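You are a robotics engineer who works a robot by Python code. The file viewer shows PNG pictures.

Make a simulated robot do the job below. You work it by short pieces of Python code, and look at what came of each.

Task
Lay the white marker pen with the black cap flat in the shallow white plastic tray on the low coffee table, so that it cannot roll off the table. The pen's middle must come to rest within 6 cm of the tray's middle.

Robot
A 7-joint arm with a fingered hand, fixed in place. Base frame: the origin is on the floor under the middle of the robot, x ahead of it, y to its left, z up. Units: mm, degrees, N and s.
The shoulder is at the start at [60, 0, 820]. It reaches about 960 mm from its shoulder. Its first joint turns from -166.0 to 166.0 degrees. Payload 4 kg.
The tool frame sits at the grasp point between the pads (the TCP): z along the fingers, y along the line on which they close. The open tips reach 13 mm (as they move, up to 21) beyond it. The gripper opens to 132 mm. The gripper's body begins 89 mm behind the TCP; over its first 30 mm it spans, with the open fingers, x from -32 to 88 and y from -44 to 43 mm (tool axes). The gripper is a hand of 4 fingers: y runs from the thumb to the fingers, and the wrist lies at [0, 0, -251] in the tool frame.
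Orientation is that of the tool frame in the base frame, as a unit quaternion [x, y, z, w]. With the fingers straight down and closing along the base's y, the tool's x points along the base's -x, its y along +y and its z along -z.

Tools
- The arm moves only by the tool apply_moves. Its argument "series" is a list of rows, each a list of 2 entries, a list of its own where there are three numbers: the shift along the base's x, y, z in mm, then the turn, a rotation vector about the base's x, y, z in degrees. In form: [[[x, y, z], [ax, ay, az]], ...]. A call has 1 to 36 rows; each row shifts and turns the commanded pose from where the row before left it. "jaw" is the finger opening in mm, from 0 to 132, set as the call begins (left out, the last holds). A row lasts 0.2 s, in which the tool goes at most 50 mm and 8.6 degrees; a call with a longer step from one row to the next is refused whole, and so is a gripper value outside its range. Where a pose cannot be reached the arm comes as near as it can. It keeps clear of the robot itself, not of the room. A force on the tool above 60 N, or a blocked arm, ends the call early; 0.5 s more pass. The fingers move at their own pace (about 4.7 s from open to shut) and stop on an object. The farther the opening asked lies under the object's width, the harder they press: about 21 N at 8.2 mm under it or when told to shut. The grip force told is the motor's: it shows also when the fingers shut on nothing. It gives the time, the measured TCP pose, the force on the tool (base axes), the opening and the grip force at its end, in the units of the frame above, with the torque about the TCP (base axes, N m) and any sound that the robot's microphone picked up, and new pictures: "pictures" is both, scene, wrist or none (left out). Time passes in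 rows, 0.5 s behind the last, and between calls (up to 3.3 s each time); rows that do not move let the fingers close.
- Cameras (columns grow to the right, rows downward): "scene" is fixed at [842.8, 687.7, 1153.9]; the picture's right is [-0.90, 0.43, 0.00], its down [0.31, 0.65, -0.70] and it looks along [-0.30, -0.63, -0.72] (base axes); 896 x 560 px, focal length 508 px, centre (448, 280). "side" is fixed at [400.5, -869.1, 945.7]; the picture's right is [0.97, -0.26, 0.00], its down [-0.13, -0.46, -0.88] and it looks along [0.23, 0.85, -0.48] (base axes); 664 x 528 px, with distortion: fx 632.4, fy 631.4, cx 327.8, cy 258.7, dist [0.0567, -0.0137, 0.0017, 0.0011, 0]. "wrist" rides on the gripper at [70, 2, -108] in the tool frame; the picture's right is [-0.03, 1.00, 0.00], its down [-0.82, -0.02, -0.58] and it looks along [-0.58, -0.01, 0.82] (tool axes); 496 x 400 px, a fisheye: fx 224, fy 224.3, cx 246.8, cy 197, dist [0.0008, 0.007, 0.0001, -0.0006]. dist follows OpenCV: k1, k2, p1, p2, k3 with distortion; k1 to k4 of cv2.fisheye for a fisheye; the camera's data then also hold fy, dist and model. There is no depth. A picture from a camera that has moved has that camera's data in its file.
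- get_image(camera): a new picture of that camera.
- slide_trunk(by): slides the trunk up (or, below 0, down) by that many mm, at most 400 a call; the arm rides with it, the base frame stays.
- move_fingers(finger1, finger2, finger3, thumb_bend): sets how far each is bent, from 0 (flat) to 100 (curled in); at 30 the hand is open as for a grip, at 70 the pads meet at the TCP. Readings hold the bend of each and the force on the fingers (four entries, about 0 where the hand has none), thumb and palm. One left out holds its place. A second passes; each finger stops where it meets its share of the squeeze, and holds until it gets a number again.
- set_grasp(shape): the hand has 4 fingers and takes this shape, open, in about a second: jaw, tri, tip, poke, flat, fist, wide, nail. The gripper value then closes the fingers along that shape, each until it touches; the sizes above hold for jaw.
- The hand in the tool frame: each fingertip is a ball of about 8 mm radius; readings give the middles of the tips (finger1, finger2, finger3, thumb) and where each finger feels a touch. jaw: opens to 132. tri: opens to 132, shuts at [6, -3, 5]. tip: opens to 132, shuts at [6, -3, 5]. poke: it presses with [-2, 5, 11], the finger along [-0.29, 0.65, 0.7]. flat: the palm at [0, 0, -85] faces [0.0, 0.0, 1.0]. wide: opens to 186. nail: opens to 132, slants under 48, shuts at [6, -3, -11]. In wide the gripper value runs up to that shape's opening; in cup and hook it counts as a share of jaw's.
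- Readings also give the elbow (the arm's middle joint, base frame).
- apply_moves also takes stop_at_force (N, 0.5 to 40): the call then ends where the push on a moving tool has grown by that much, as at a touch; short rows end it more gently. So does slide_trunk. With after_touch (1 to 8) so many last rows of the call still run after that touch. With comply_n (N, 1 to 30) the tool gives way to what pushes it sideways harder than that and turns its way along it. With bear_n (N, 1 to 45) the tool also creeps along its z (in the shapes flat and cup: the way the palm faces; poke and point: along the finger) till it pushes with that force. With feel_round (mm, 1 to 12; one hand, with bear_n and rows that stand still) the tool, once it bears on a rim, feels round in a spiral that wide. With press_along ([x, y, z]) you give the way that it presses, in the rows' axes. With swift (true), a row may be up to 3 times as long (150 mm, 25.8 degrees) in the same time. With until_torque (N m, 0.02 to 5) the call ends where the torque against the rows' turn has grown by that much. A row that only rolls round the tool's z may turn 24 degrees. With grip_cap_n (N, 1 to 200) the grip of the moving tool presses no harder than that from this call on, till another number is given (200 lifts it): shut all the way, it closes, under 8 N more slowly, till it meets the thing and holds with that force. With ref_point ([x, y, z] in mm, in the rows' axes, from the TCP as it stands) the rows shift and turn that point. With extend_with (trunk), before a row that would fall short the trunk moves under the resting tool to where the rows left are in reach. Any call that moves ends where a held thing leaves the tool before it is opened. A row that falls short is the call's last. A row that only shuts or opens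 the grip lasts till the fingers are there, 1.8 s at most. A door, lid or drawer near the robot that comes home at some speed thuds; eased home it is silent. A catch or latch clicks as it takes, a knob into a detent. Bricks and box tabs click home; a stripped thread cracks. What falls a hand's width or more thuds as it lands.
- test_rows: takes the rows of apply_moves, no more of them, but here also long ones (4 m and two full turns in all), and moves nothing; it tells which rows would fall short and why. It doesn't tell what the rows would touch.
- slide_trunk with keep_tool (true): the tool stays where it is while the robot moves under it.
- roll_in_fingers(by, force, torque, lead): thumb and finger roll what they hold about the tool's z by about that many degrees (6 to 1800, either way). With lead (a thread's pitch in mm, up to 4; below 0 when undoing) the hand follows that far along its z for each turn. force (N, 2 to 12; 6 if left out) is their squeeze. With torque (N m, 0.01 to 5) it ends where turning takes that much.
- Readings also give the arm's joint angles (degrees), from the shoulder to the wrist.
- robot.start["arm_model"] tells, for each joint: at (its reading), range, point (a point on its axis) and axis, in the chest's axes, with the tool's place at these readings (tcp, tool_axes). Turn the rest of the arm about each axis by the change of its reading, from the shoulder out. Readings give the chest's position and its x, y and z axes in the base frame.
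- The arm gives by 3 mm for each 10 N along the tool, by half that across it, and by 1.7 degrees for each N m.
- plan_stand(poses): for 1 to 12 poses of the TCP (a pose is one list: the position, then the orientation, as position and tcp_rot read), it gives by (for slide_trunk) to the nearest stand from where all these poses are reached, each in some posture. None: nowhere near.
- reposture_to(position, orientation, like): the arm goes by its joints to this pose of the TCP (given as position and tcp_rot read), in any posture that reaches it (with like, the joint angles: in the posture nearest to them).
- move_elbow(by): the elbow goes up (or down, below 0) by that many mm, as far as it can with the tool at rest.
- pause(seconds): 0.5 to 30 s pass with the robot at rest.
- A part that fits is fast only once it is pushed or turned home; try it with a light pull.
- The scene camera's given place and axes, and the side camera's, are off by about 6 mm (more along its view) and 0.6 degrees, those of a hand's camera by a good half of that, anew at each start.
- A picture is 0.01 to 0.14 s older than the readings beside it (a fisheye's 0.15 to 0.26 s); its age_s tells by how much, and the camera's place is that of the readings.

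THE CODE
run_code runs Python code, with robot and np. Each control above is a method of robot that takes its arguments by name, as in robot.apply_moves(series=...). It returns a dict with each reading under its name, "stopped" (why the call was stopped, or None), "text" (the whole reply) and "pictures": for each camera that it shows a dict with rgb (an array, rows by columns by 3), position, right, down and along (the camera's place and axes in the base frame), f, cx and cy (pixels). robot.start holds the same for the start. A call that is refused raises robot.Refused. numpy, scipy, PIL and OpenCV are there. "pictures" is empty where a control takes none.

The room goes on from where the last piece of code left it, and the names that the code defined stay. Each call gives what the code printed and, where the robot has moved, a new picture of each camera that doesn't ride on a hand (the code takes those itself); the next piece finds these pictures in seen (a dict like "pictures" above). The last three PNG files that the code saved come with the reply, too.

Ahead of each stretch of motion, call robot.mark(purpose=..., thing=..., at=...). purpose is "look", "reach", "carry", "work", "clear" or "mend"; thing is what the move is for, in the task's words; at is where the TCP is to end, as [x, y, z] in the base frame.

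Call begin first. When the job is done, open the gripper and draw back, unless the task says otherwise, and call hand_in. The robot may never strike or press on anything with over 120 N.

Request:
begin()

```text
The code runs in /workdir/runs/start0.
clock: 0.0
position: [394.8, 289.0, 656.5]
tcp_rot: [0.0, 1.0, -0.001, 0.0]
ft_force: [0.2, -0.7, -1.2]
torque: [-0.01, 0.01, 0.0]
gripper_width: 131.9
grasp_force: 0.1
shape: jaw
bend: [30.0, 30.0, 30.0, 30.0]
finger forces: [0.0, 0.0, 0.1, 0.0, 0.0, 0.0]
fingertips: [[17.9, 73.8, 5.1], [-18.4, 74.4, 5.1], [-18.4, -74.2, 5.0], [18.4, -73.7, 4.9]]
joint angles: [-39.2, 27.2, 2.0, 113.0, -1.5, 39.7, -47.9]
elbow: [216.1, 129.1, 1130.7]
trunk travel left (down, up): [-265.0, 325.0]
chest position: [-0.3, 0.8, 826.3]
chest axes: [[1.0, 0.0, -0.0002], [0.0, 1.0, -0.0001], [0.0002, 0.0001, 1.0]]
at 0 s; pictures: scene, side
```

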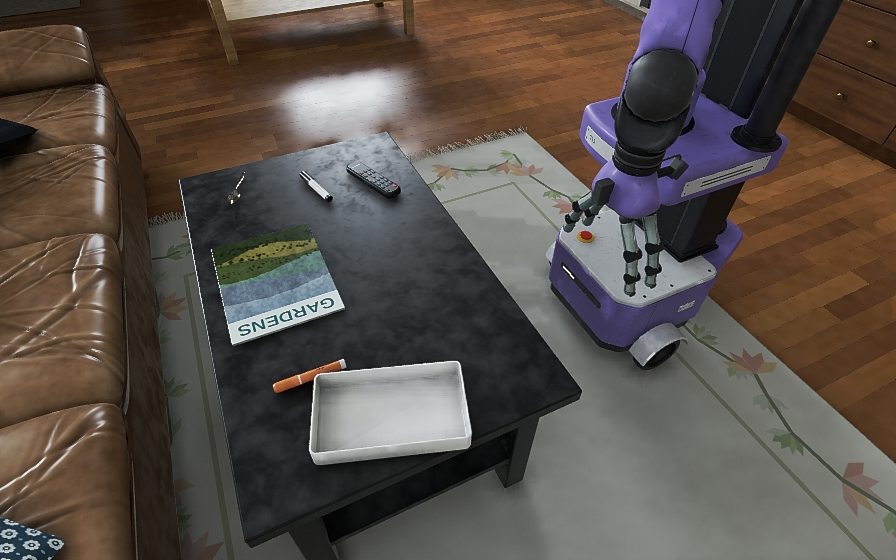

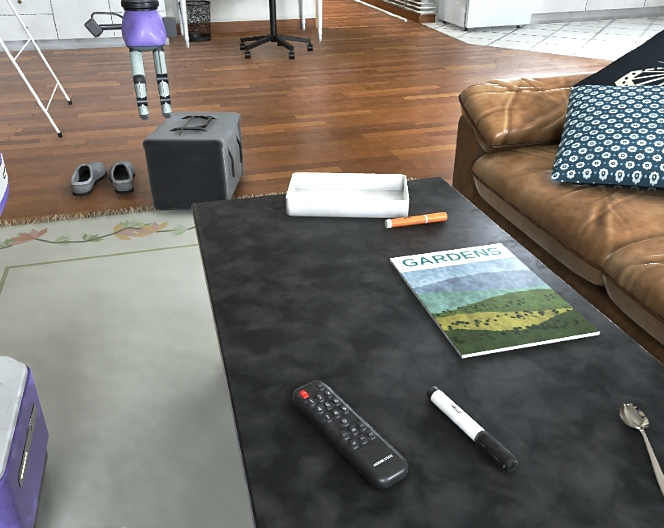

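```python
import cv2, json
from PIL import Image
print(robot.start.keys())
for k,v in robot.start['pictures'].items():
    print(k,{a:b for a,b in v.items() if a!='rgb'})
print(robot.start['arm_model'])
print(robot.start['text'])
P=robot.start['pictures']
def crop(rgb,x0,y0,x1,y1,s,name):
    im=Image.fromarray(np.asarray(rgb).astype(np.uint8)).crop((x0,y0,x1,y1)).resize(((x1-x0)*s,(y1-y0)*s),Image.BICUBIC); im.save(name)
crop(P['scene']['rgb'],280,150,360,220,12,'a.png')
crop(P['side']['rgb'],410,370,540,490,8,'b.png')
w=robot.get_image(camera='wrist')
print(w.keys())
print({a:b for a,b in w['pictures']['wrist'].items() if a!='rgb'})
Image.fromarray(w['pictures']['wrist']['rgb']).save('c.png')
```

```text
dict_keys(['stopped', 'text', 'clock', 'position', 'tcp_rot', 'ft_force', 'torque', 'gripper_width', 'grasp_force', 'shape', 'bend', 'finger forces', 'fingertips', 'joint angles', 'elbow', 'trunk travel left (down, up)', 'chest position', 'chest axes', 'pictures', 'arm_model'])
scene {'position': array([ 842.8,  687.7, 1153.9]), 'right': array([-0.9033,  0.4291,  0.    ]), 'down': array([ 0.3072,  0.6468, -0.698 ]), 'along': array([-0.2995, -0.6305, -0.7161]), 'f': 508.2, 'cx': 448.0, 'cy': 280.0, 'age_s': 0.066}
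wrist {'position': array([322.8, 290.4, 765.2]), 'right': array([ 2.530e-02,  9.997e-01, -3.000e-04]), 'down': array([ 0.8159, -0.0205,  0.5778]), 'along': array([ 0.5776, -0.0148, -0.8161]), 'f': 224.0, 'cx': 246.8, 'cy': 197.0, 'fy': 224.3, 'dist': array([ 0.0008,  0.007 ,  0.0001, -0.0006]), 'model': 'fisheye', 'age_s': 0.159}
side {'position': array([ 400.5, -869.1,  945.7]), 'right': array([ 0.9655, -0.2603,  0.    ]), 'down': array([-0.1253, -0.4647, -0.8766]), 'along': array([ 0.2281,  0.8464, -0.4813]), 'f': 632.4, 'cx': 327.8, 'cy': 258.7, 'fy': 631.4, 'dist': array([ 0.0567, -0.0137,  0.0017,  0.0011,  0.    ]), 'model': 'radial', 'age_s': 0.099}
{'at': [-39.17, 27.22, 2.02, 113.05, -1.45, 39.74, -47.92], 'range': [[-164.0, 164.0], [-84.0, 118.0], [-147.0, 147.0], [2.0, 147.0], [-164.0, 164.0], [-115.0, 115.0], [-172.0, 172.0]], 'point': [[59.9, -0.1, -172.4], [59.9, -0.1, -6.8], [99.2, 31.9, 91.8], [215.9, 128.7, 304.8], [288.1, 192.7, 247.5], [394.8, 289.0, 74.8], [394.8, 289.0, 4.8]], 'axis': [[0.0002, 0.0001, -1.0], [-0.6316, 0.7753, 0.0], [0.3544, 0.2888, 0.8894], [-0.6555, 0.755, 0.0161], [0.4749, 0.4286, -0.7686], [-0.6702, 0.7422, -0.0001], [0.0005, 0.0002, -1.0]], 'slides': [False, False, False, False, False, False, False], 'tcp': [394.9, 289.0, -176.5], 'tool_axes': [[-1.0, 0.0, -0.0005], [0.0, 1.0, 0.0002], [0.0005, 0.0002, -1.0]]}
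clock: 0.0
position: [394.8, 289.0, 656.5]
tcp_rot: [0.0, 1.0, -0.001, 0.0]
ft_force: [0.2, -0.7, -1.2]
torque: [-0.01, 0.01, 0.0]
gripper_width: 131.9
grasp_force: 0.1
shape: jaw
bend: [30.0, 30.0, 30.0, 30.0]
finger forces: [0.0, 0.0, 0.1, 0.0, 0.0, 0.0]
fingertips: [[17.9, 73.8, 5.1], [-18.4, 74.4, 5.1], [-18.4, -74.2, 5.0], [18.4, -73.7, 4.9]]
joint angles: [-39.2, 27.2, 2.0, 113.0, -1.5, 39.7, -47.9]
elbow: [216.1, 129.1, 1130.7]
trunk travel left (down, up): [-265.0, 325.0]
chest position: [-0.3, 0.8, 826.3]
chest axes: [[1.0, 0.0, -0.0002], [0.0, 1.0, -0.0001], [0.0002, 0.0001, 1.0]]
dict_keys(['stopped', 'text', 'taken', 'pictures'])
{'position': array([322.8, 290.4, 765.2]), 'right': array([ 2.530e-02,  9.997e-01, -3.000e-04]), 'down': array([ 0.8159, -0.0205,  0.5778]), 'along': array([ 0.5776, -0.0148, -0.8161]), 'f': 224.0, 'cx': 246.8, 'cy': 197.0, 'fy': 224.3, 'dist': array([ 0.0008,  0.007 ,  0.0001, -0.0006]), 'model': 'fisheye', 'age_s': 0.159}
at 0 s; pictures: a.png, b.png, c.png
```

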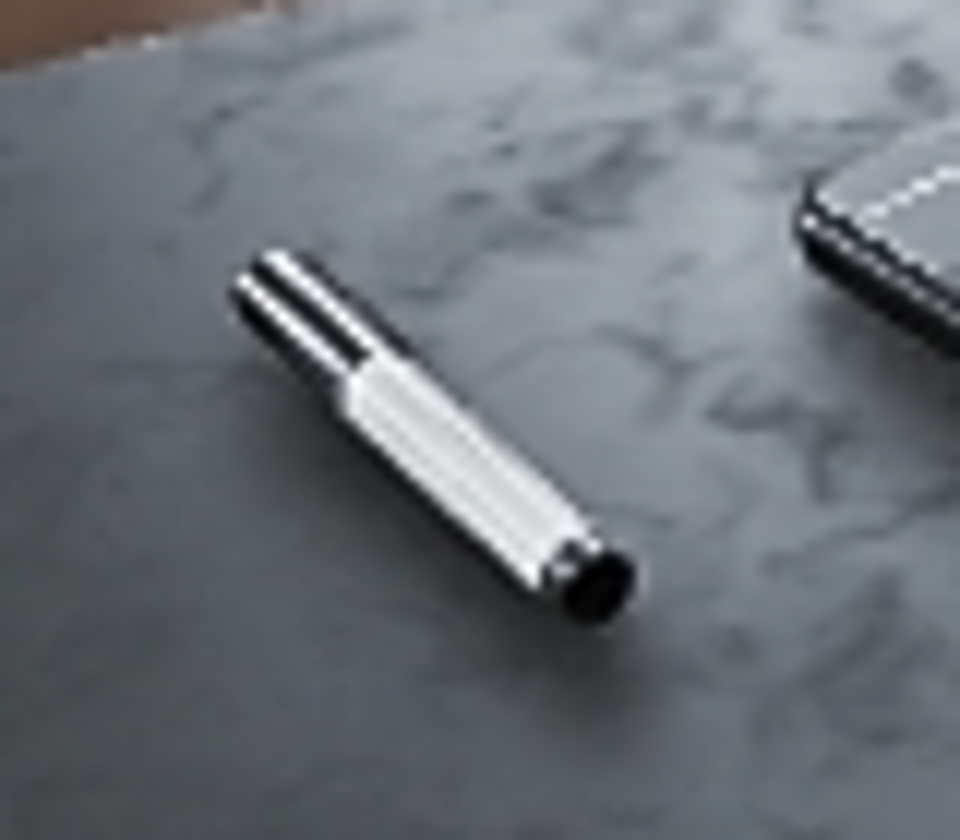

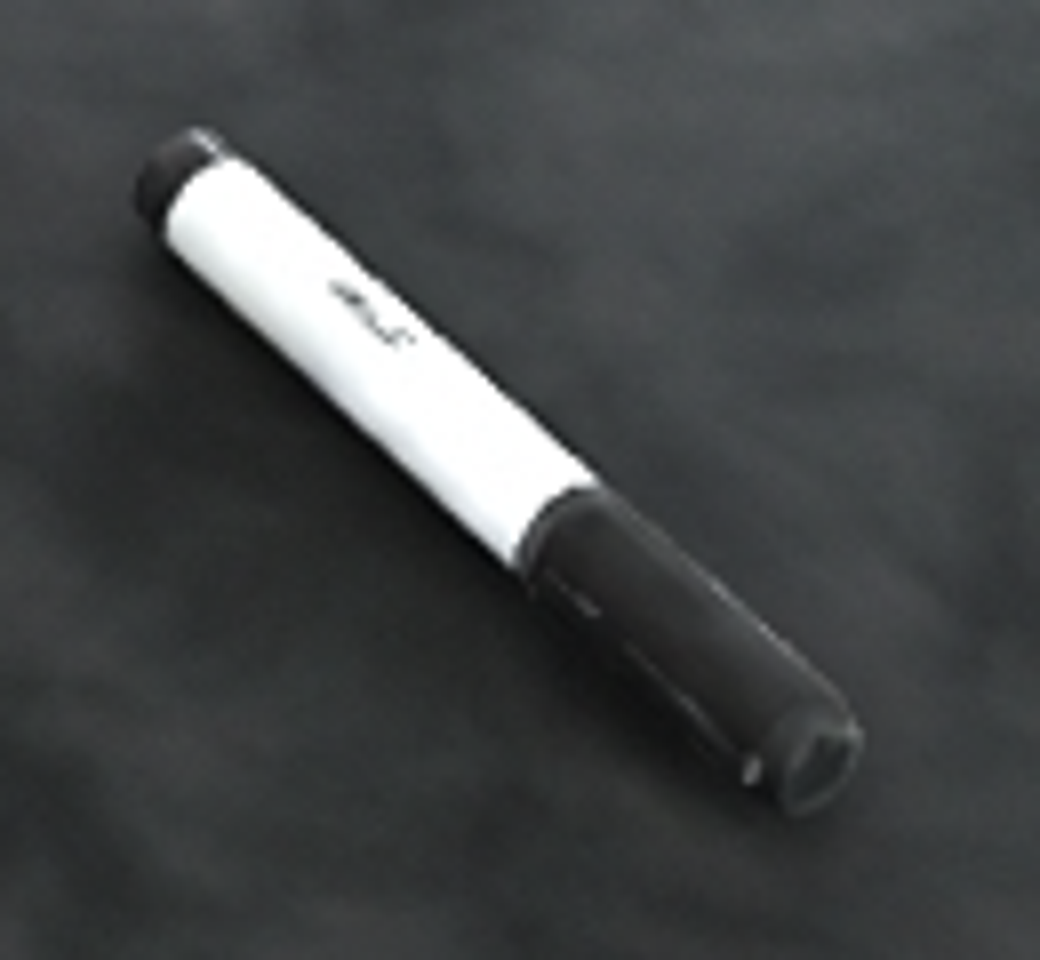

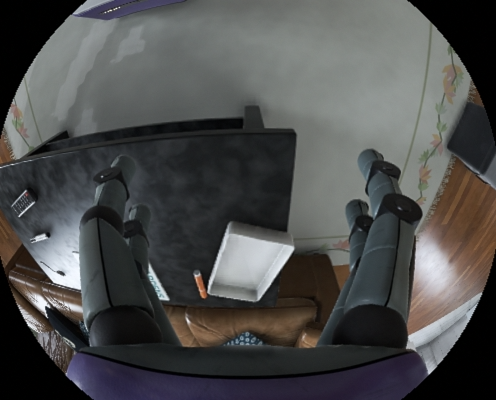

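```python
def ray(c,u,v):
    fy=c.get('fy',c['f'])
    K=np.array([[c['f'],0,c['cx']],[0,fy,c['cy']],[0,0,1.]])
    p=np.array([[[u,v]]],float)
    if c.get('model')=='fisheye':
        n=cv2.fisheye.undistortPoints(p,K,np.array(c['dist'],float))[0,0]
    elif 'dist' in c:
        n=cv2.undistortPoints(p,K,np.array(c['dist'],float))[0,0]
    else: n=[(u-c['cx'])/c['f'],(v-c['cy'])/fy]
    d=np.array(c['right'])*n[0]+np.array(c['down'])*n[1]+np.array(c['along'])
    return np.array(c['position'],float),d/np.linalg.norm(d)
def proj(c,X):
    d=np.array(X,float)-c['position']
    q=np.array([d@c['right'],d@c['down'],d@c['along']])
    fy=c.get('fy',c['f'])
    K=np.array([[c['f'],0,c['cx']],[0,fy,c['cy']],[0,0,1.]])
    if c.get('model')=='fisheye':
        return cv2.fisheye.projectPoints(q.reshape(1,1,3),np.zeros(3),np.zeros(3),K,np.array(c['dist'],float))[0][0,0]
    return cv2.projectPoints(q.reshape(1,1,3),np.zeros(3),np.zeros(3),K,np.array(c.get('dist',np.zeros(5)),float))[0][0,0]
def tri(*rs):
    A=np.zeros((3,3));b=np.zeros(3)
    for o,d in rs:
        M=np.eye(3)-np.outer(d,d);A+=M;b+=M@o
    X=np.linalg.solve(A,b)
    return X.round(1),[round(float(np.linalg.norm(np.cross(X-o,d))),1) for o,d in rs]
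def onz(c,u,v,z):
    o,d=ray(c,u,v);return (o+d*(z-o[2])/d[2]).round(1)
sc,sd,wr=P['scene'],P['side'],P['wrist']
print('butt',tri(ray(sc,280+598/12,150+588/12),ray(sd,410+175/8,370+172/8)))
print('cap',tri(ray(sc,280+255/12,150+278/12),ray(sd,410+820/8,370+768/8)))
print('mag',tri(ray(sc,344,308),ray(sd,391,259)),tri(ray(sc,232,344),ray(sd,501,244)),tri(ray(sc,211,249),ray(sd,599,333)))
print('table',tri(ray(sc,581,390),ray(sd,192,204),ray(wr,296,130)),tri(ray(sc,245,541),ray(sd,441,177)))
crop(sc['rgb'],290,345,490,480,5,'a.png')
crop(sd['rgb'],275,160,455,235,6,'b.png')
crop(wr['rgb'],185,205,305,315,8,'c.png')
```

```text
butt (array([ 678.8, -316.5,  426.2]), [2.9, 2.9])
cap (array([ 713.1, -449.2,  428. ]), [2.3, 2.3])
mag (array([750.6,  23.8, 421.4]), [2.9, 2.9]) (array([957.2,  21.2, 423.2]), [2.7, 2.7]) (array([ 956.2, -258.1,  423.1]), [1.8, 1.8])
table (array([441.1, 366.8, 413.7]), [2.2, 1.4, 3.2]) (array([995.5, 364.5, 417.2]), [2.5, 2.5])
at 0 s; pictures: a.png, b.png, c.png
```

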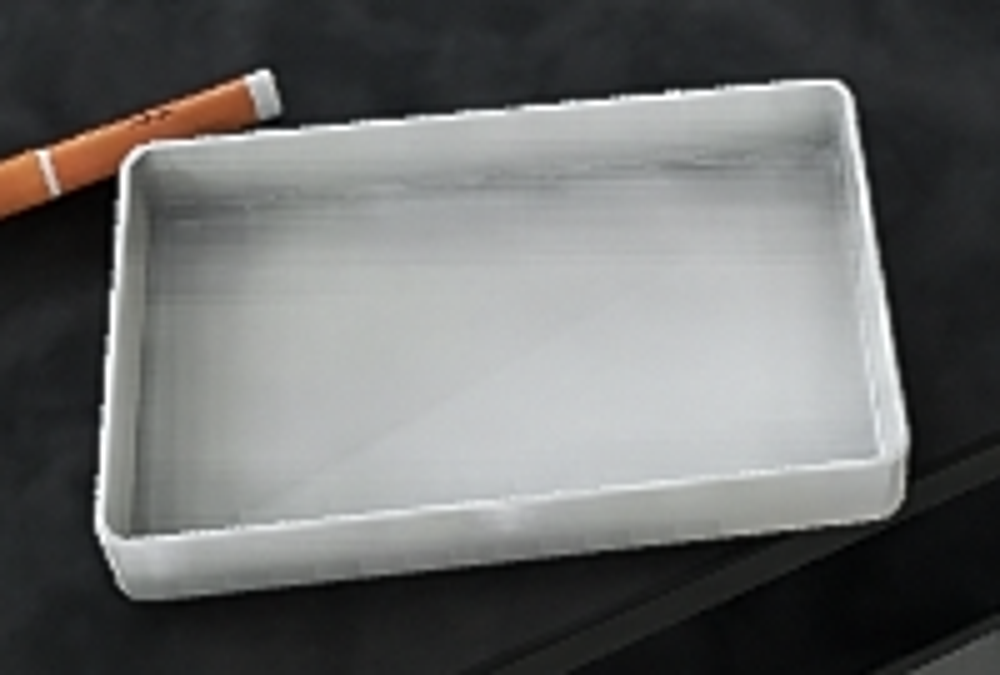

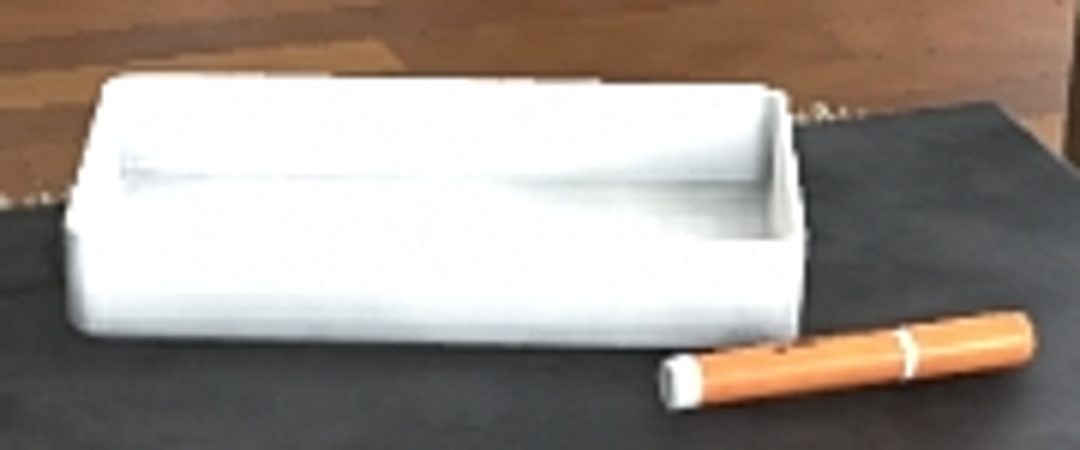

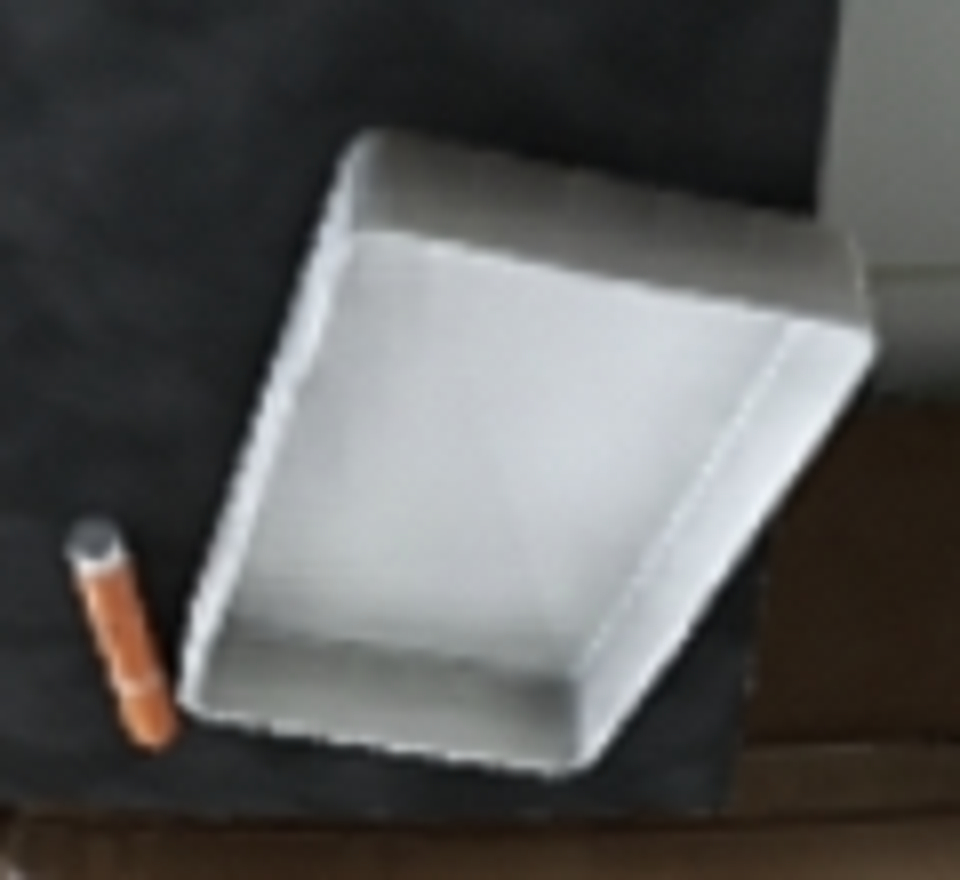

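```python
S=[(848,78),(125,150),(100,543),(910,455)];D=[(65,228),(805,240),(785,88),(110,75)];W=[(335,228),(182,712),(585,780),(880,335)]
C=[]
for s,d,w in zip(S,D,W):
    r=[ray(sc,290+s[0]/5,345+s[1]/5),ray(sd,275+d[0]/6,160+d[1]/6),ray(wr,185+w[0]/8,205+w[1]/8)]
    print(tri(*r),tri(*r[:2]));C.append(tri(*r)[0])
C=np.array(C);print(C.mean(0))
for i in range(4):
    e=C[(i+1)%4]-C[i];print(np.linalg.norm(e),np.degrees(np.arctan2(e[1],e[0])))
print('remote',[onz(sd,u,v,430) for u,v in [(294,394),(322,380),(409,466),(385,488)]])
from scipy.spatial.transform import Rotation as R
R0=R.from_quat([0,1,0,0])
def ori(yaw): return (R.from_euler('z',yaw,degrees=True)*R0)
print(np.degrees(np.arctan2(-449.2+316.5,713.1-678.8)))
for y1,y2 in [(-75.5,-19),(104.5,161)]:
    poses=[[696,-383,430]+list(ori(y1).as_quat()),[696,-383,550]+list(ori(y1).as_quat()),[740,260,435]+list(ori(y2).as_quat()),[740,260,560]+list(ori(y2).as_quat())]
    print(robot.plan_stand(poses=poses)['text'])
print(robot.test_rows(series=[[[301,-672,-110],[0,0,-75.5]],[[0,0,-120],[0,0,0]],[[0,0,120],[0,0,0]],[[44,643,0],[0,0,56]],[[0,0,-120],[0,0,0]]])['text'])
```

```text
(array([617.2, 248. , 459.7]), [4.8, 2.1, 5.4]) (array([615.8, 250.6, 456.8]), [1.8, 1.8])
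(array([842. , 175. , 461.6]), [5.1, 3.5, 5.3]) (array([840.9, 175. , 457.8]), [3.0, 3.0])
(array([884.6, 305.3, 462.8]), [5.2, 6.0, 6.6]) (array([883.1, 302.5, 457.6]), [3.5, 3.5])
(array([660.6, 379.8, 460.4]), [2.7, 3.3, 3.9]) (array([659. , 379.2, 457.5]), [1.7, 1.7])
[751.1   277.025 461.125]
236.36338548937732 -17.990329006762416
137.09226819919496 71.8954730013942
236.076280045243 161.60342744696752
138.76343178229632 -108.2260316831278
remote [array([ 516.1, -281.9,  430. ]), array([ 555.6, -265.6,  430. ]), array([ 609.1, -423.7,  430. ]), array([ 574.9, -444.5,  430. ])]
-75.50750886242372
by: None
by: None
would fall short: row 1, 2, 3, 4, 5 (row 1: the arm is stretched; short by 49.0 mm and 5.0 degrees; no clear posture reaches the last pose from here; it does with the tool turned by [13.0, -27.0, 0.0] degrees about the base axes; with extend_with the robot looks for a place from which the rows are in reach)
fingertips at the last pose, as now bent (base frame): [[748.0, 336.0, 421.0], [782.0, 324.0, 421.0], [732.0, 184.0, 420.0], [698.0, 196.0, 420.0]]
at 0 s; pictures: scene, side
```

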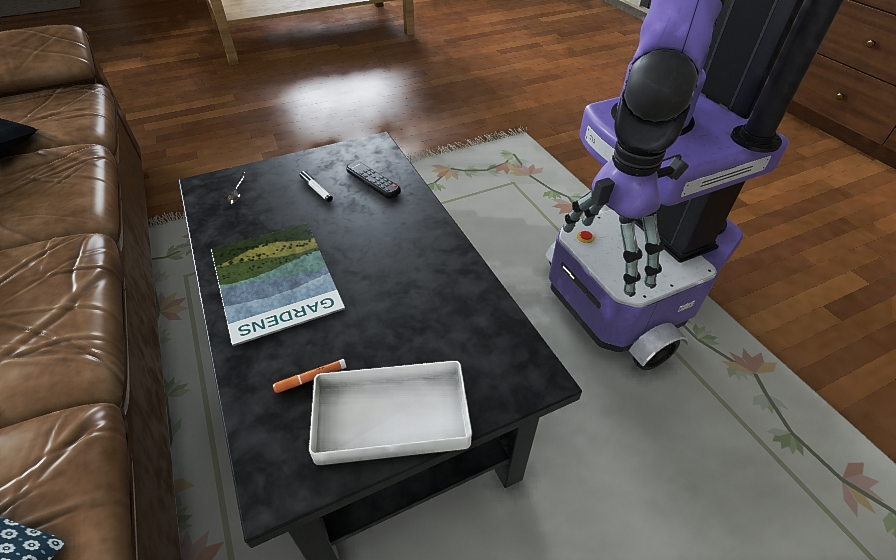

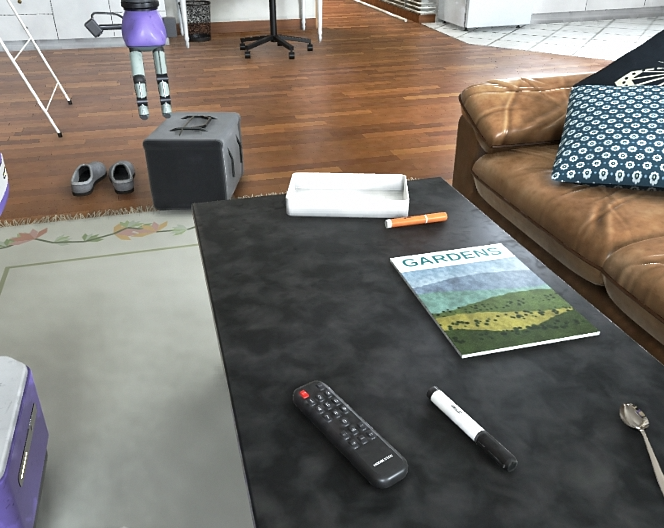

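```python
def ori(yaw,tilt): return R.from_euler('z',yaw,degrees=True)*R.from_euler('y',-tilt,degrees=True)*R0
print(ori(-75.5,22).as_matrix().round(2))
for t in (18,20,22,24,26,28):
    o1,o2=ori(-75.5,t),ori(-15,t)
    off=np.array([18,0,5.])
    a=np.array([696,-383,426])-o1.apply(off); b=np.array([751,277,428])-o2.apply(off)
    poses=[list(a)+list(o1.as_quat()),list(a+[0,0,90])+list(o1.as_quat()),list(b)+list(o2.as_quat()),list(b+[0,0,90])+list(o2.as_quat())]
    wa=a+o1.apply([0,0,-251]);wb=b+o2.apply([0,0,-251])
    print(t,robot.plan_stand(poses=[[float(x) for x in p] for p in poses])['text'],[ (round(np.linalg.norm(w-[60,0,820])),round(np.linalg.norm(w-[60,0,710]))) for w in (wa,wb)])
crop(sc['rgb'],540,130,720,310,5,'a.png')
crop(sd['rgb'],70,0,200,130,7,'b.png')
```

```text
[[-0.23  0.97  0.09]
 [ 0.9   0.25 -0.36]
 [-0.37  0.   -0.93]]
18 by: None [(714, 700), (710, 697)]
20 by: None [(709, 695), (704, 690)]
22 by: None [(704, 689), (699, 684)]
24 by: None [(699, 684), (693, 678)]
26 by: None [(695, 679), (688, 672)]
28 by: None [(691, 674), (682, 666)]
at 0 s; pictures: scene, side, a.png, b.png
```

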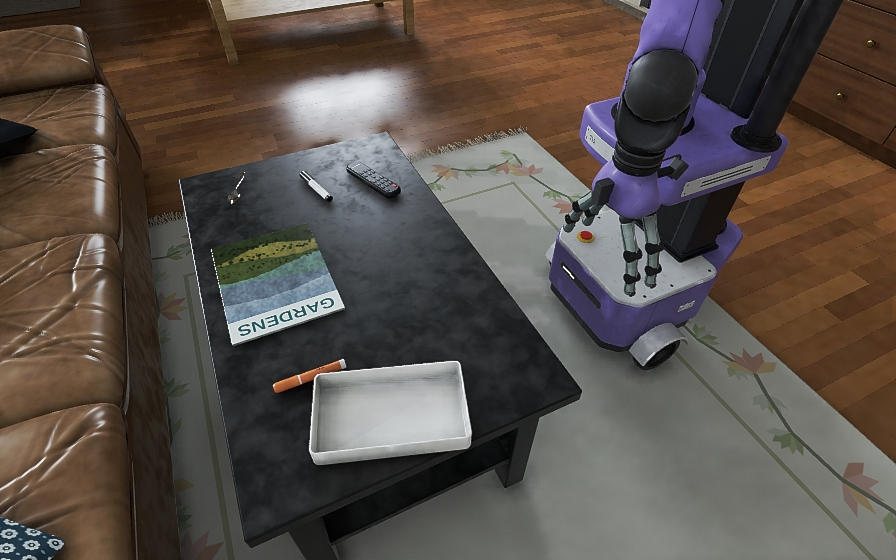

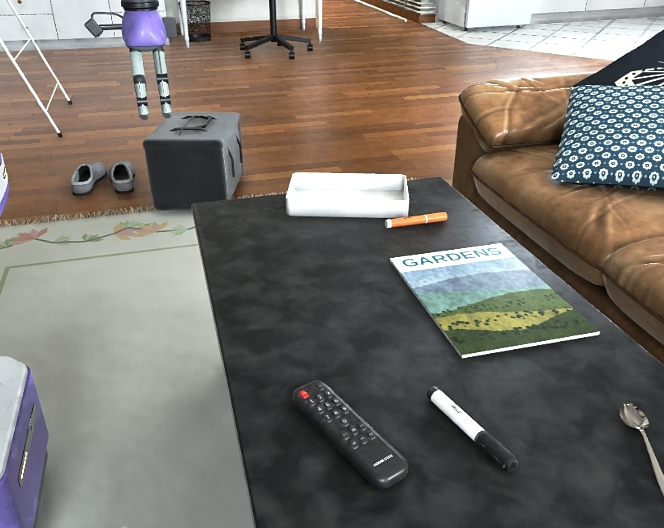

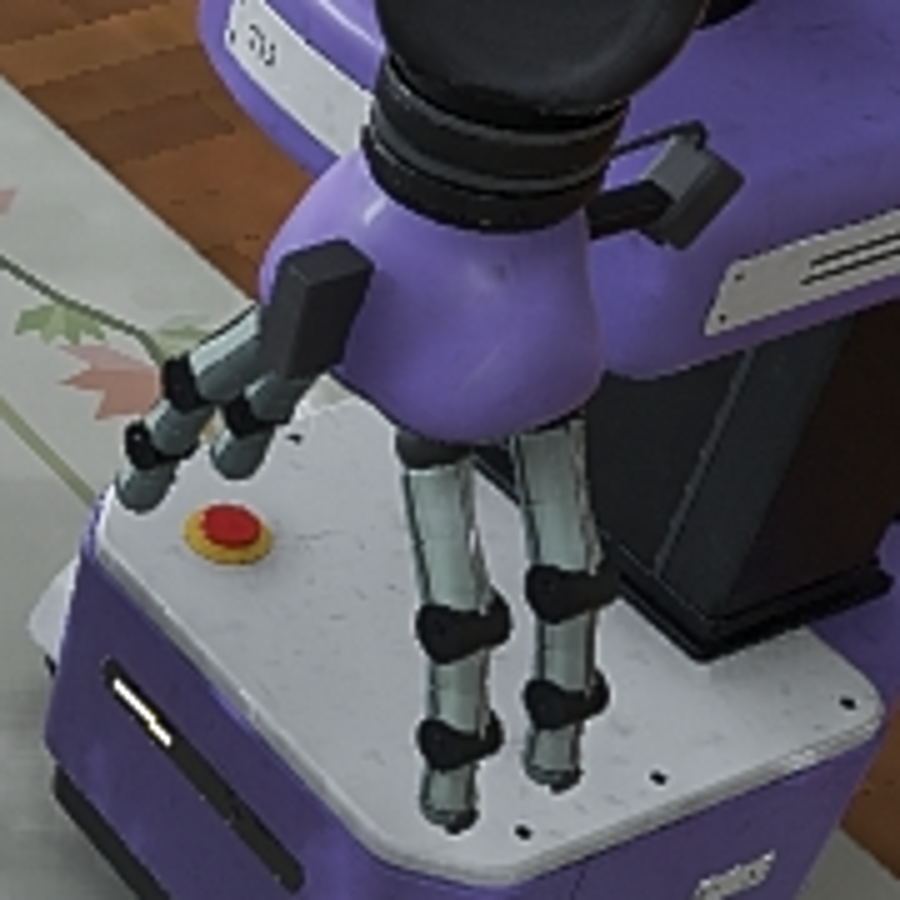

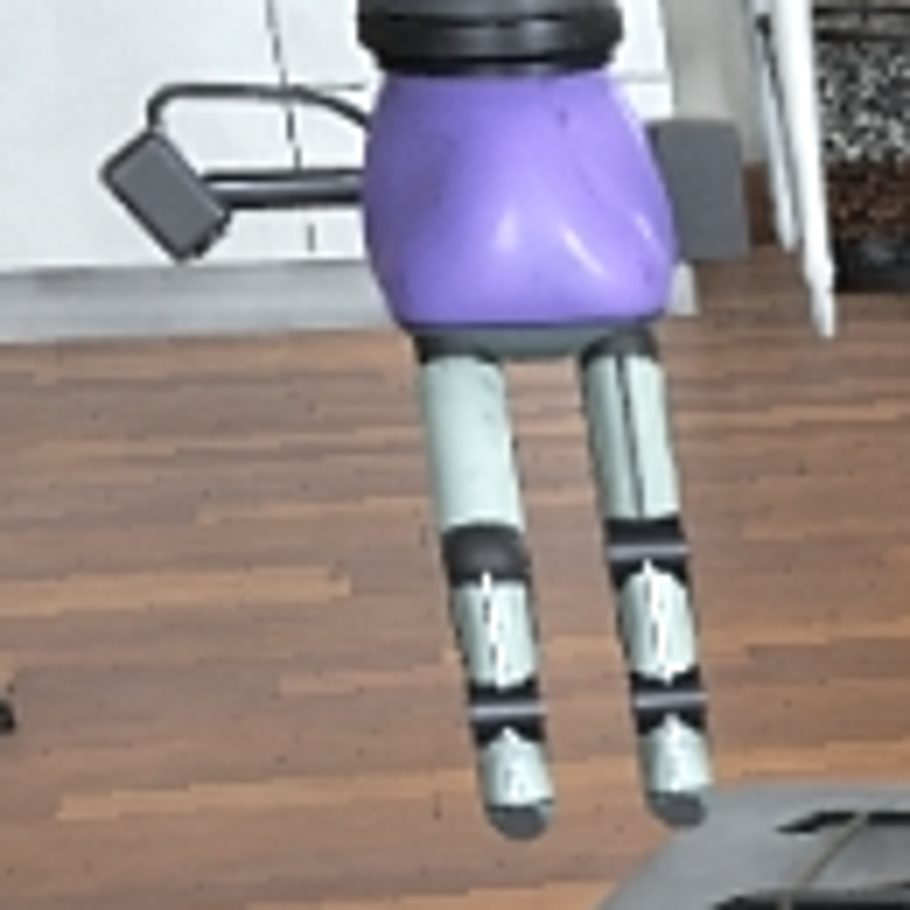

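```python
p0=np.array(robot.start['position']);Rs=R.from_quat(robot.start['tcp_rot'])
def fl(p): return [float(x) for x in p]
def row(pa,Ra,pb,Rb): return [fl(np.array(pb)-pa),fl((Rb*Ra.inv()).as_rotvec(degrees=True))]
off=np.array([18,0,5.])
for t in (24,28,32,36,40,45):
    o1=ori(-75.5,t)
    a=np.array([696,-383,426])-o1.apply(off)
    wa=a+o1.apply([0,0,-251])
    print(t,[round(np.linalg.norm(wa-[60,0,z])) for z in (820,710,wa[2])],robot.plan_stand(poses=[fl(list(a)+list(o1.as_quat()))])['text'])
    print('   ',robot.test_rows(series=[row(p0,Rs,a+[0,0,110],o1),[[0,0,-110],[0,0,0]]])['text'].split('\n')[0])
```

```text
24 [699, 684, 683] by: None
    every row is in reach
28 [691, 674, 672] by: None
    every row is in reach
32 [683, 664, 662] by: -100.0
    every row is in reach
36 [676, 656, 652] by: -100.0
    every row is in reach
40 [670, 648, 643] by: -100.0
    every row is in reach
45 [664, 640, 633] by: -200.0
    every row is in reach
at 0 s; pictures: scene, side
```

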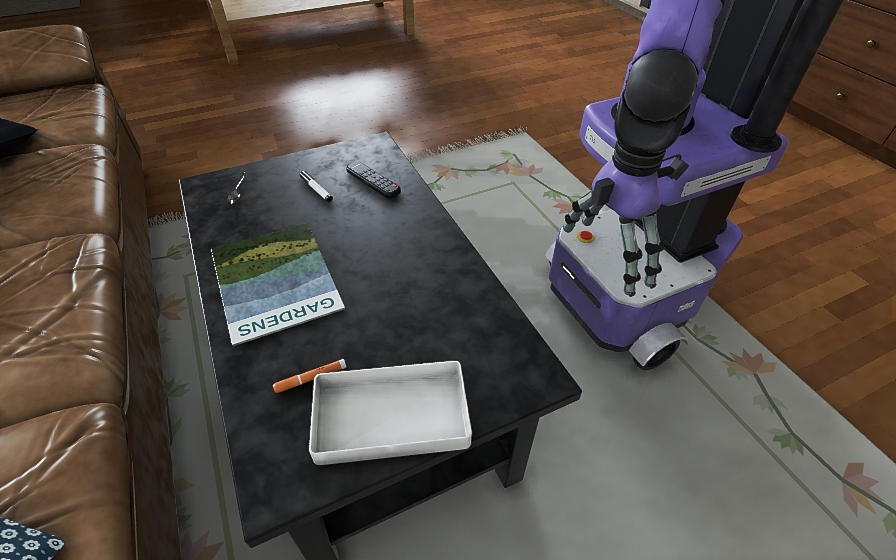

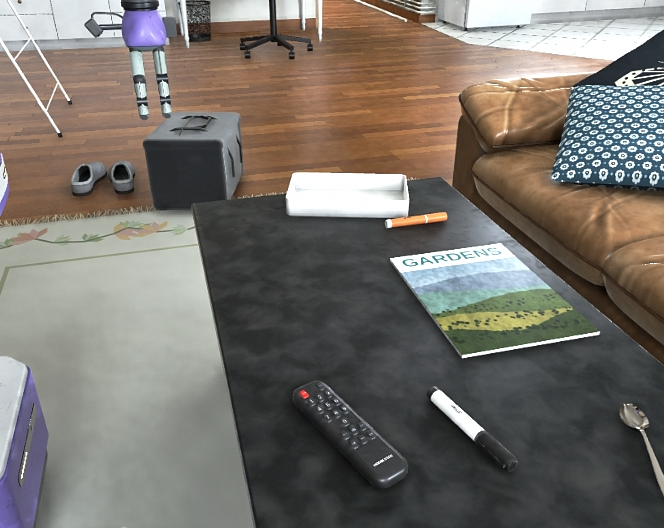

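```python
robot.mark(purpose='reach',thing='white marker pen with the black cap',at=[700,-397,438])
r=robot.set_grasp(shape='tip');print(r['text'])
r=robot.slide_trunk(by=-100);print(r['text'])
w=robot.get_image(camera='wrist')['pictures']['wrist']
crop(w['rgb'],0,0,496,400,2,'c.png')
```

```text
clock: 0.9
position: [394.9, 289.0, 656.5]
tcp_rot: [0.0, 1.0, -0.001, 0.0]
ft_force: [-0.5, -0.3, 0.3]
torque: [0.0, 0.0, 0.0]
gripper_width: 131.9
grasp_force: 0.0
shape: tip
bend: [30.0, 30.0, 30.0, 30.0]
finger forces: [0.1, 0.0, 0.1, 0.0, 0.1, 0.0]
fingertips: [[17.9, 73.8, 5.1], [-18.4, 74.4, 5.1], [-18.4, -74.2, 5.0], [18.4, -73.7, 4.9]]
joint angles: [-39.2, 27.2, 2.0, 113.0, -1.4, 39.8, -47.9]
elbow: [216.1, 129.1, 1130.7]
trunk travel left (down, up): [-265.0, 325.0]
chest position: [-0.3, 0.8, 826.3]
chest axes: [[1.0, 0.0, -0.0002], [0.0, 1.0, -0.0001], [0.0002, 0.0001, 1.0]]
clock: 2.7
position: [395.1, 288.8, 556.8]
tcp_rot: [0.0, 1.0, -0.001, 0.0]
ft_force: [-0.2, -0.1, 0.2]
torque: [0.02, 0.01, 0.03]
gripper_width: 131.9
grasp_force: 0.1
shape: tip
bend: [30.0, 30.0, 30.0, 30.0]
finger forces: [0.0, 0.1, 0.0, 0.0, 0.0, 0.0]
fingertips: [[17.9, 73.8, 5.1], [-18.4, 74.4, 5.1], [-18.4, -74.2, 5.0], [18.4, -73.7, 4.9]]
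joint angles: [-39.1, 27.1, 2.0, 113.0, -1.5, 39.9, -47.9]
elbow: [215.8, 128.6, 1028.5]
trunk travel left (down, up): [-165.0, 425.0]
chest position: [-0.4, 0.4, 725.8]
chest axes: [[1.0, 0.0, -0.0002], [0.0, 1.0, -0.0001], [0.0002, 0.0001, 1.0]]
at 3 s; pictures: scene, side, c.png
```

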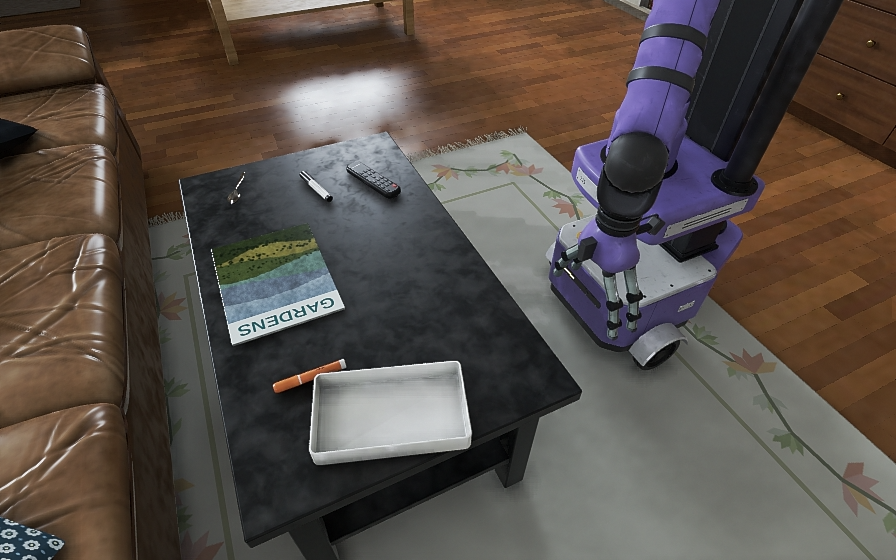

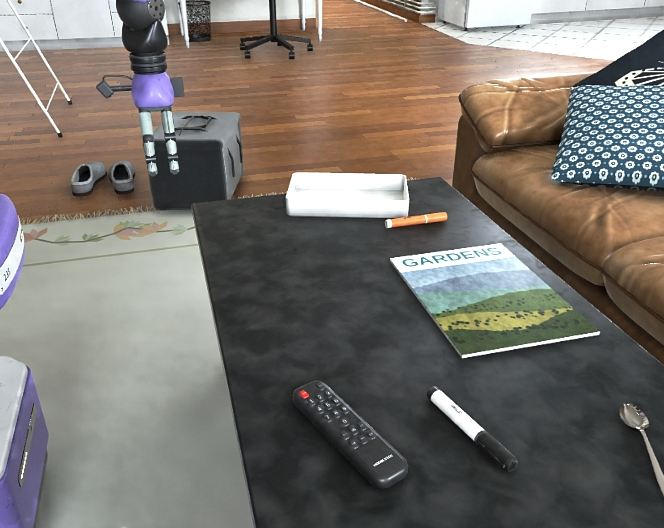

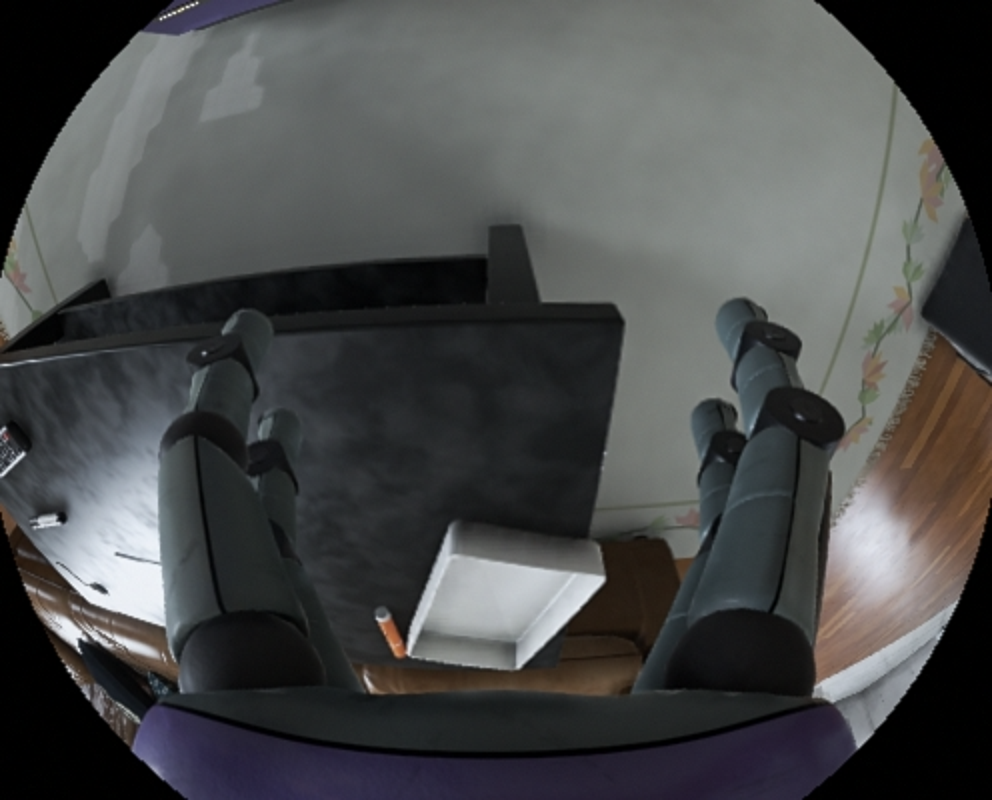

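```python
from scipy.spatial.transform import Slerp
cp=np.array(r['position']);cR=R.from_quat(r['tcp_rot'])
def ease(n):
    t=np.linspace(0,1,n+1);return t*t*(3-2*t)
def bez(pts,s):
    pts=[np.array(p,float) for p in pts]
    while len(pts)>1: pts=[(1-s)*a+s*b for a,b in zip(pts,pts[1:])]
    return pts[0]
def path(pts,Ra,Rb,n):
    ss=np.linspace(0,1,400);X=np.array([bez(pts,s) for s in ss]);L=np.r_[0,np.cumsum(np.linalg.norm(np.diff(X,axis=0),axis=1))]
    e=ease(n);ps=[bez(pts,np.interp(u*L[-1],L,ss)) for u in e]
    sl=Slerp([0,1],R.concatenate([Ra,Rb]));Rr=sl(np.clip(e,0,1))
    return [row(ps[i],Rr[i],ps[i+1],Rr[i+1]) for i in range(n)]
o1=ori(-75.5,24)
g=np.array([696,-383,426])-o1.apply(off)
h=g+[0,0,65]+np.array([-4,15,0])
rows=path([cp,[600,0,560],h+[-15,60,60],h],cR,o1,27)
print(max(np.linalg.norm(x[0]) for x in rows),h)
t=robot.test_rows(series=rows)['text'];print(t)
if t.startswith('every'):
    r=robot.apply_moves(series=rows,jaw=46,pictures='wrist');print(r['text']);cp,cR=h,o1
    w1=robot.get_image(camera='wrist')['pictures']['wrist']
    crop(w1['rgb'],0,0,496,400,2,'c.png')
```

```text
41.49592355882643 [ 695.60800967 -381.95113822  502.88898686]
every row is in reach
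fingertips at the last pose, as now bent (base frame): [[764.0, -349.0, 490.0], [772.0, -381.0, 504.0], [628.0, -418.0, 504.0], [620.0, -386.0, 489.0]]
clock: 9.2
position: [694.9, -382.0, 501.4]
tcp_rot: [0.598, 0.774, -0.126, 0.165]
ft_force: [-0.1, -0.3, -0.2]
torque: [0.04, 0.01, 0.0]
gripper_width: 45.8
grasp_force: 0.0
shape: tip
bend: [56.0, 56.0, 56.0, 56.0]
finger forces: [0.0, 0.0, 0.0, 0.0, 0.0, 0.1]
fingertips: [[18.3, 31.4, 4.9], [-18.0, 30.9, 5.3], [-18.1, -30.7, 5.3], [17.7, -31.0, 5.4]]
joint angles: [16.2, 68.9, -23.4, 47.4, 3.6, 50.3, -38.7]
elbow: [401.1, -116.4, 822.1]
joints allow a turn about the tool's z of: [230.0, -150.0]
trunk travel left (down, up): [-165.0, 425.0]
chest position: [0.6, 0.2, 726.9]
chest axes: [[1.0, 0.0, -0.0003], [0.0, 1.0, 0.0], [0.0003, 0.0, 1.0]]
at 9 s; pictures: scene, side, c.png
```

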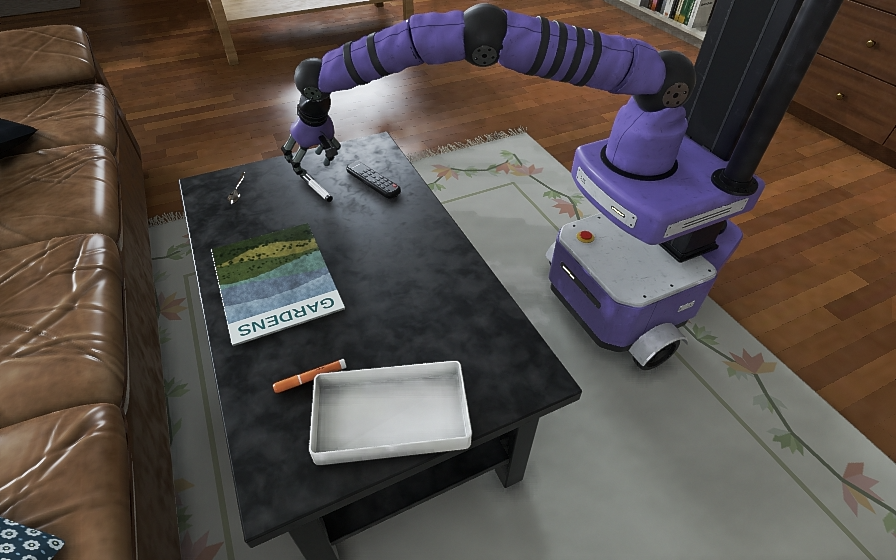

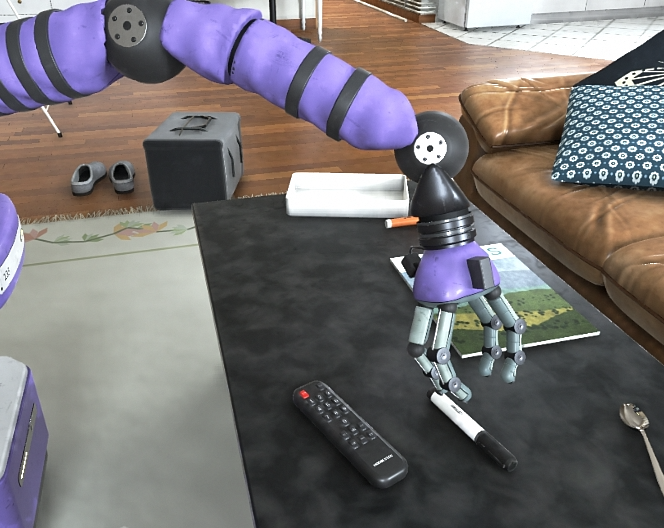

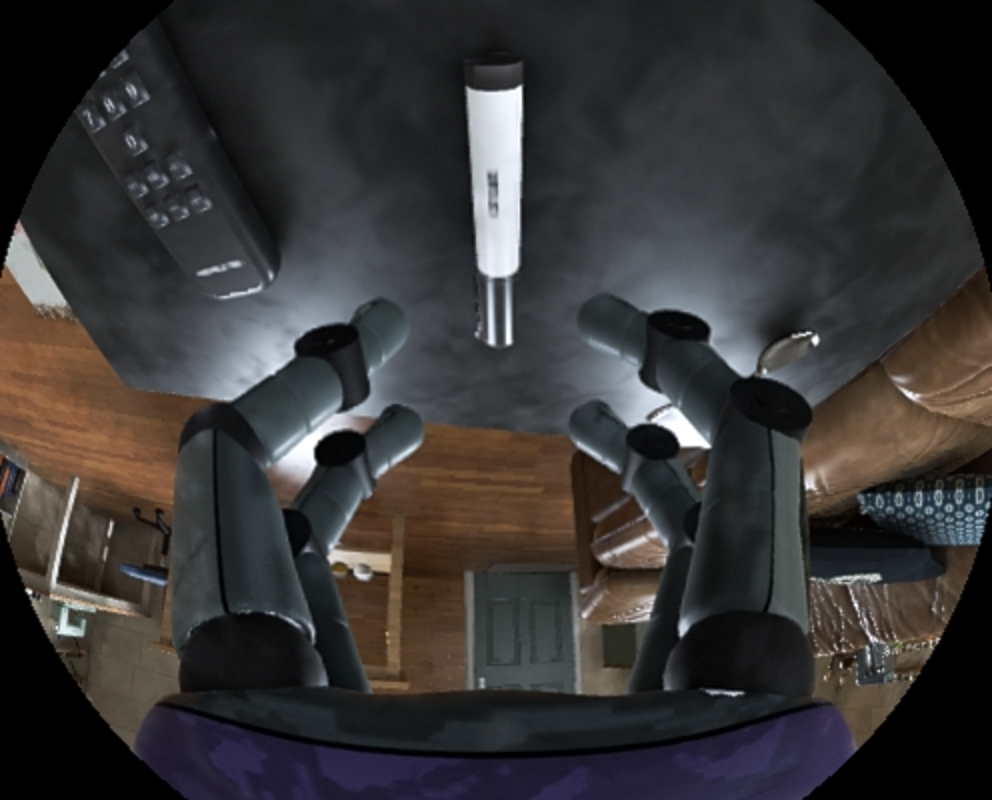

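```python
crop(w1['rgb'],200,15,300,190,6,'c.png')
G=np.asarray(w1['rgb']).astype(float).mean(2)
for v in (50,60,75,115,130):
    l=G[v,220:275];th=(l.max()+np.median(l[:8]))/2*0.85
    i=np.where(l>th)[0];a,b=i[0],i[-1]
    ua=220+a-(l[a]-th)/(l[a]-l[a-1]);ub=220+b+(l[b]-th)/(l[b]-l[b+1])
    o,d1=ray(w1,ua,v);_,d2=ray(w1,ub,v);X=onz(w1,(ua+ub)/2,v,427)
    print(v,round(ua,1),round(ub,1),X,'dia',np.linalg.norm(X-o)*np.linalg.norm(d1-d2))
Rm=R.from_quat(r['tcp_rot']);pm=np.array(r['position'])
for f in r['fingertips']:
    X=pm+Rm.apply(f);print(X.round(1),proj(w1,X).round(1)*2,proj(sd,X).round(1),proj(sc,X).round(1))
for X in ([678.8,-316.5,426.2],[713.1,-449.2,428]): print(proj(w1,X))
print('butt',tri(ray(sd,410+175/8,370+172/8),ray(w1,247,29)))
print('cap',tri(ray(sd,410+820/8,370+768/8),ray(w1,249.5,169)))
print('text',tri(ray(sd,410+372/8,370+313/8),ray(w1,246.3,97)))
crop(seen['side']['rgb'],400,330,540,480,6,'b.png')
```

```text
50 233.2 260.8 [ 684.  -331.9  427. ] dia 17.85784276166317
60 233.8 260.8 [ 685.9 -339.2  427. ] dia 17.95175850068785
75 234.6 260.5 [ 688.9 -350.9  427. ] dia 18.00928928748932
115 237.3 259.8 [ 698.3 -386.8  427. ] dia 18.136358913599526
130 238.3 259.3 [ 702.4 -402.9  427. ] dia 18.075965991880036
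[ 721.6 -359.8  489.6] [603.6 312. ] [483.8 366.7] [300.6 171.2]
[ 729.5 -392.2  503.9] [590. 413.] [506.2 373.3] [292.5 159.6]
[ 669.9 -407.8  503.8] [402.2 417. ] [462.  391.9] [315.9 150.4]
[ 661.4 -376.3  489.2] [384.4 318.2] [440.7 385. ] [324.2 161.5]
[244.56142052  27.05095255]
[248.29431813 165.26732325]
butt (array([ 681. , -317.5,  426.9]), [0.5, 0.5])
cap (array([ 714.5, -451.4,  430.7]), [0.4, 0.4])
text (array([ 691.1, -363.7,  436.7]), [0.3, 0.3])
at 9 s; pictures: c.png, b.png
```

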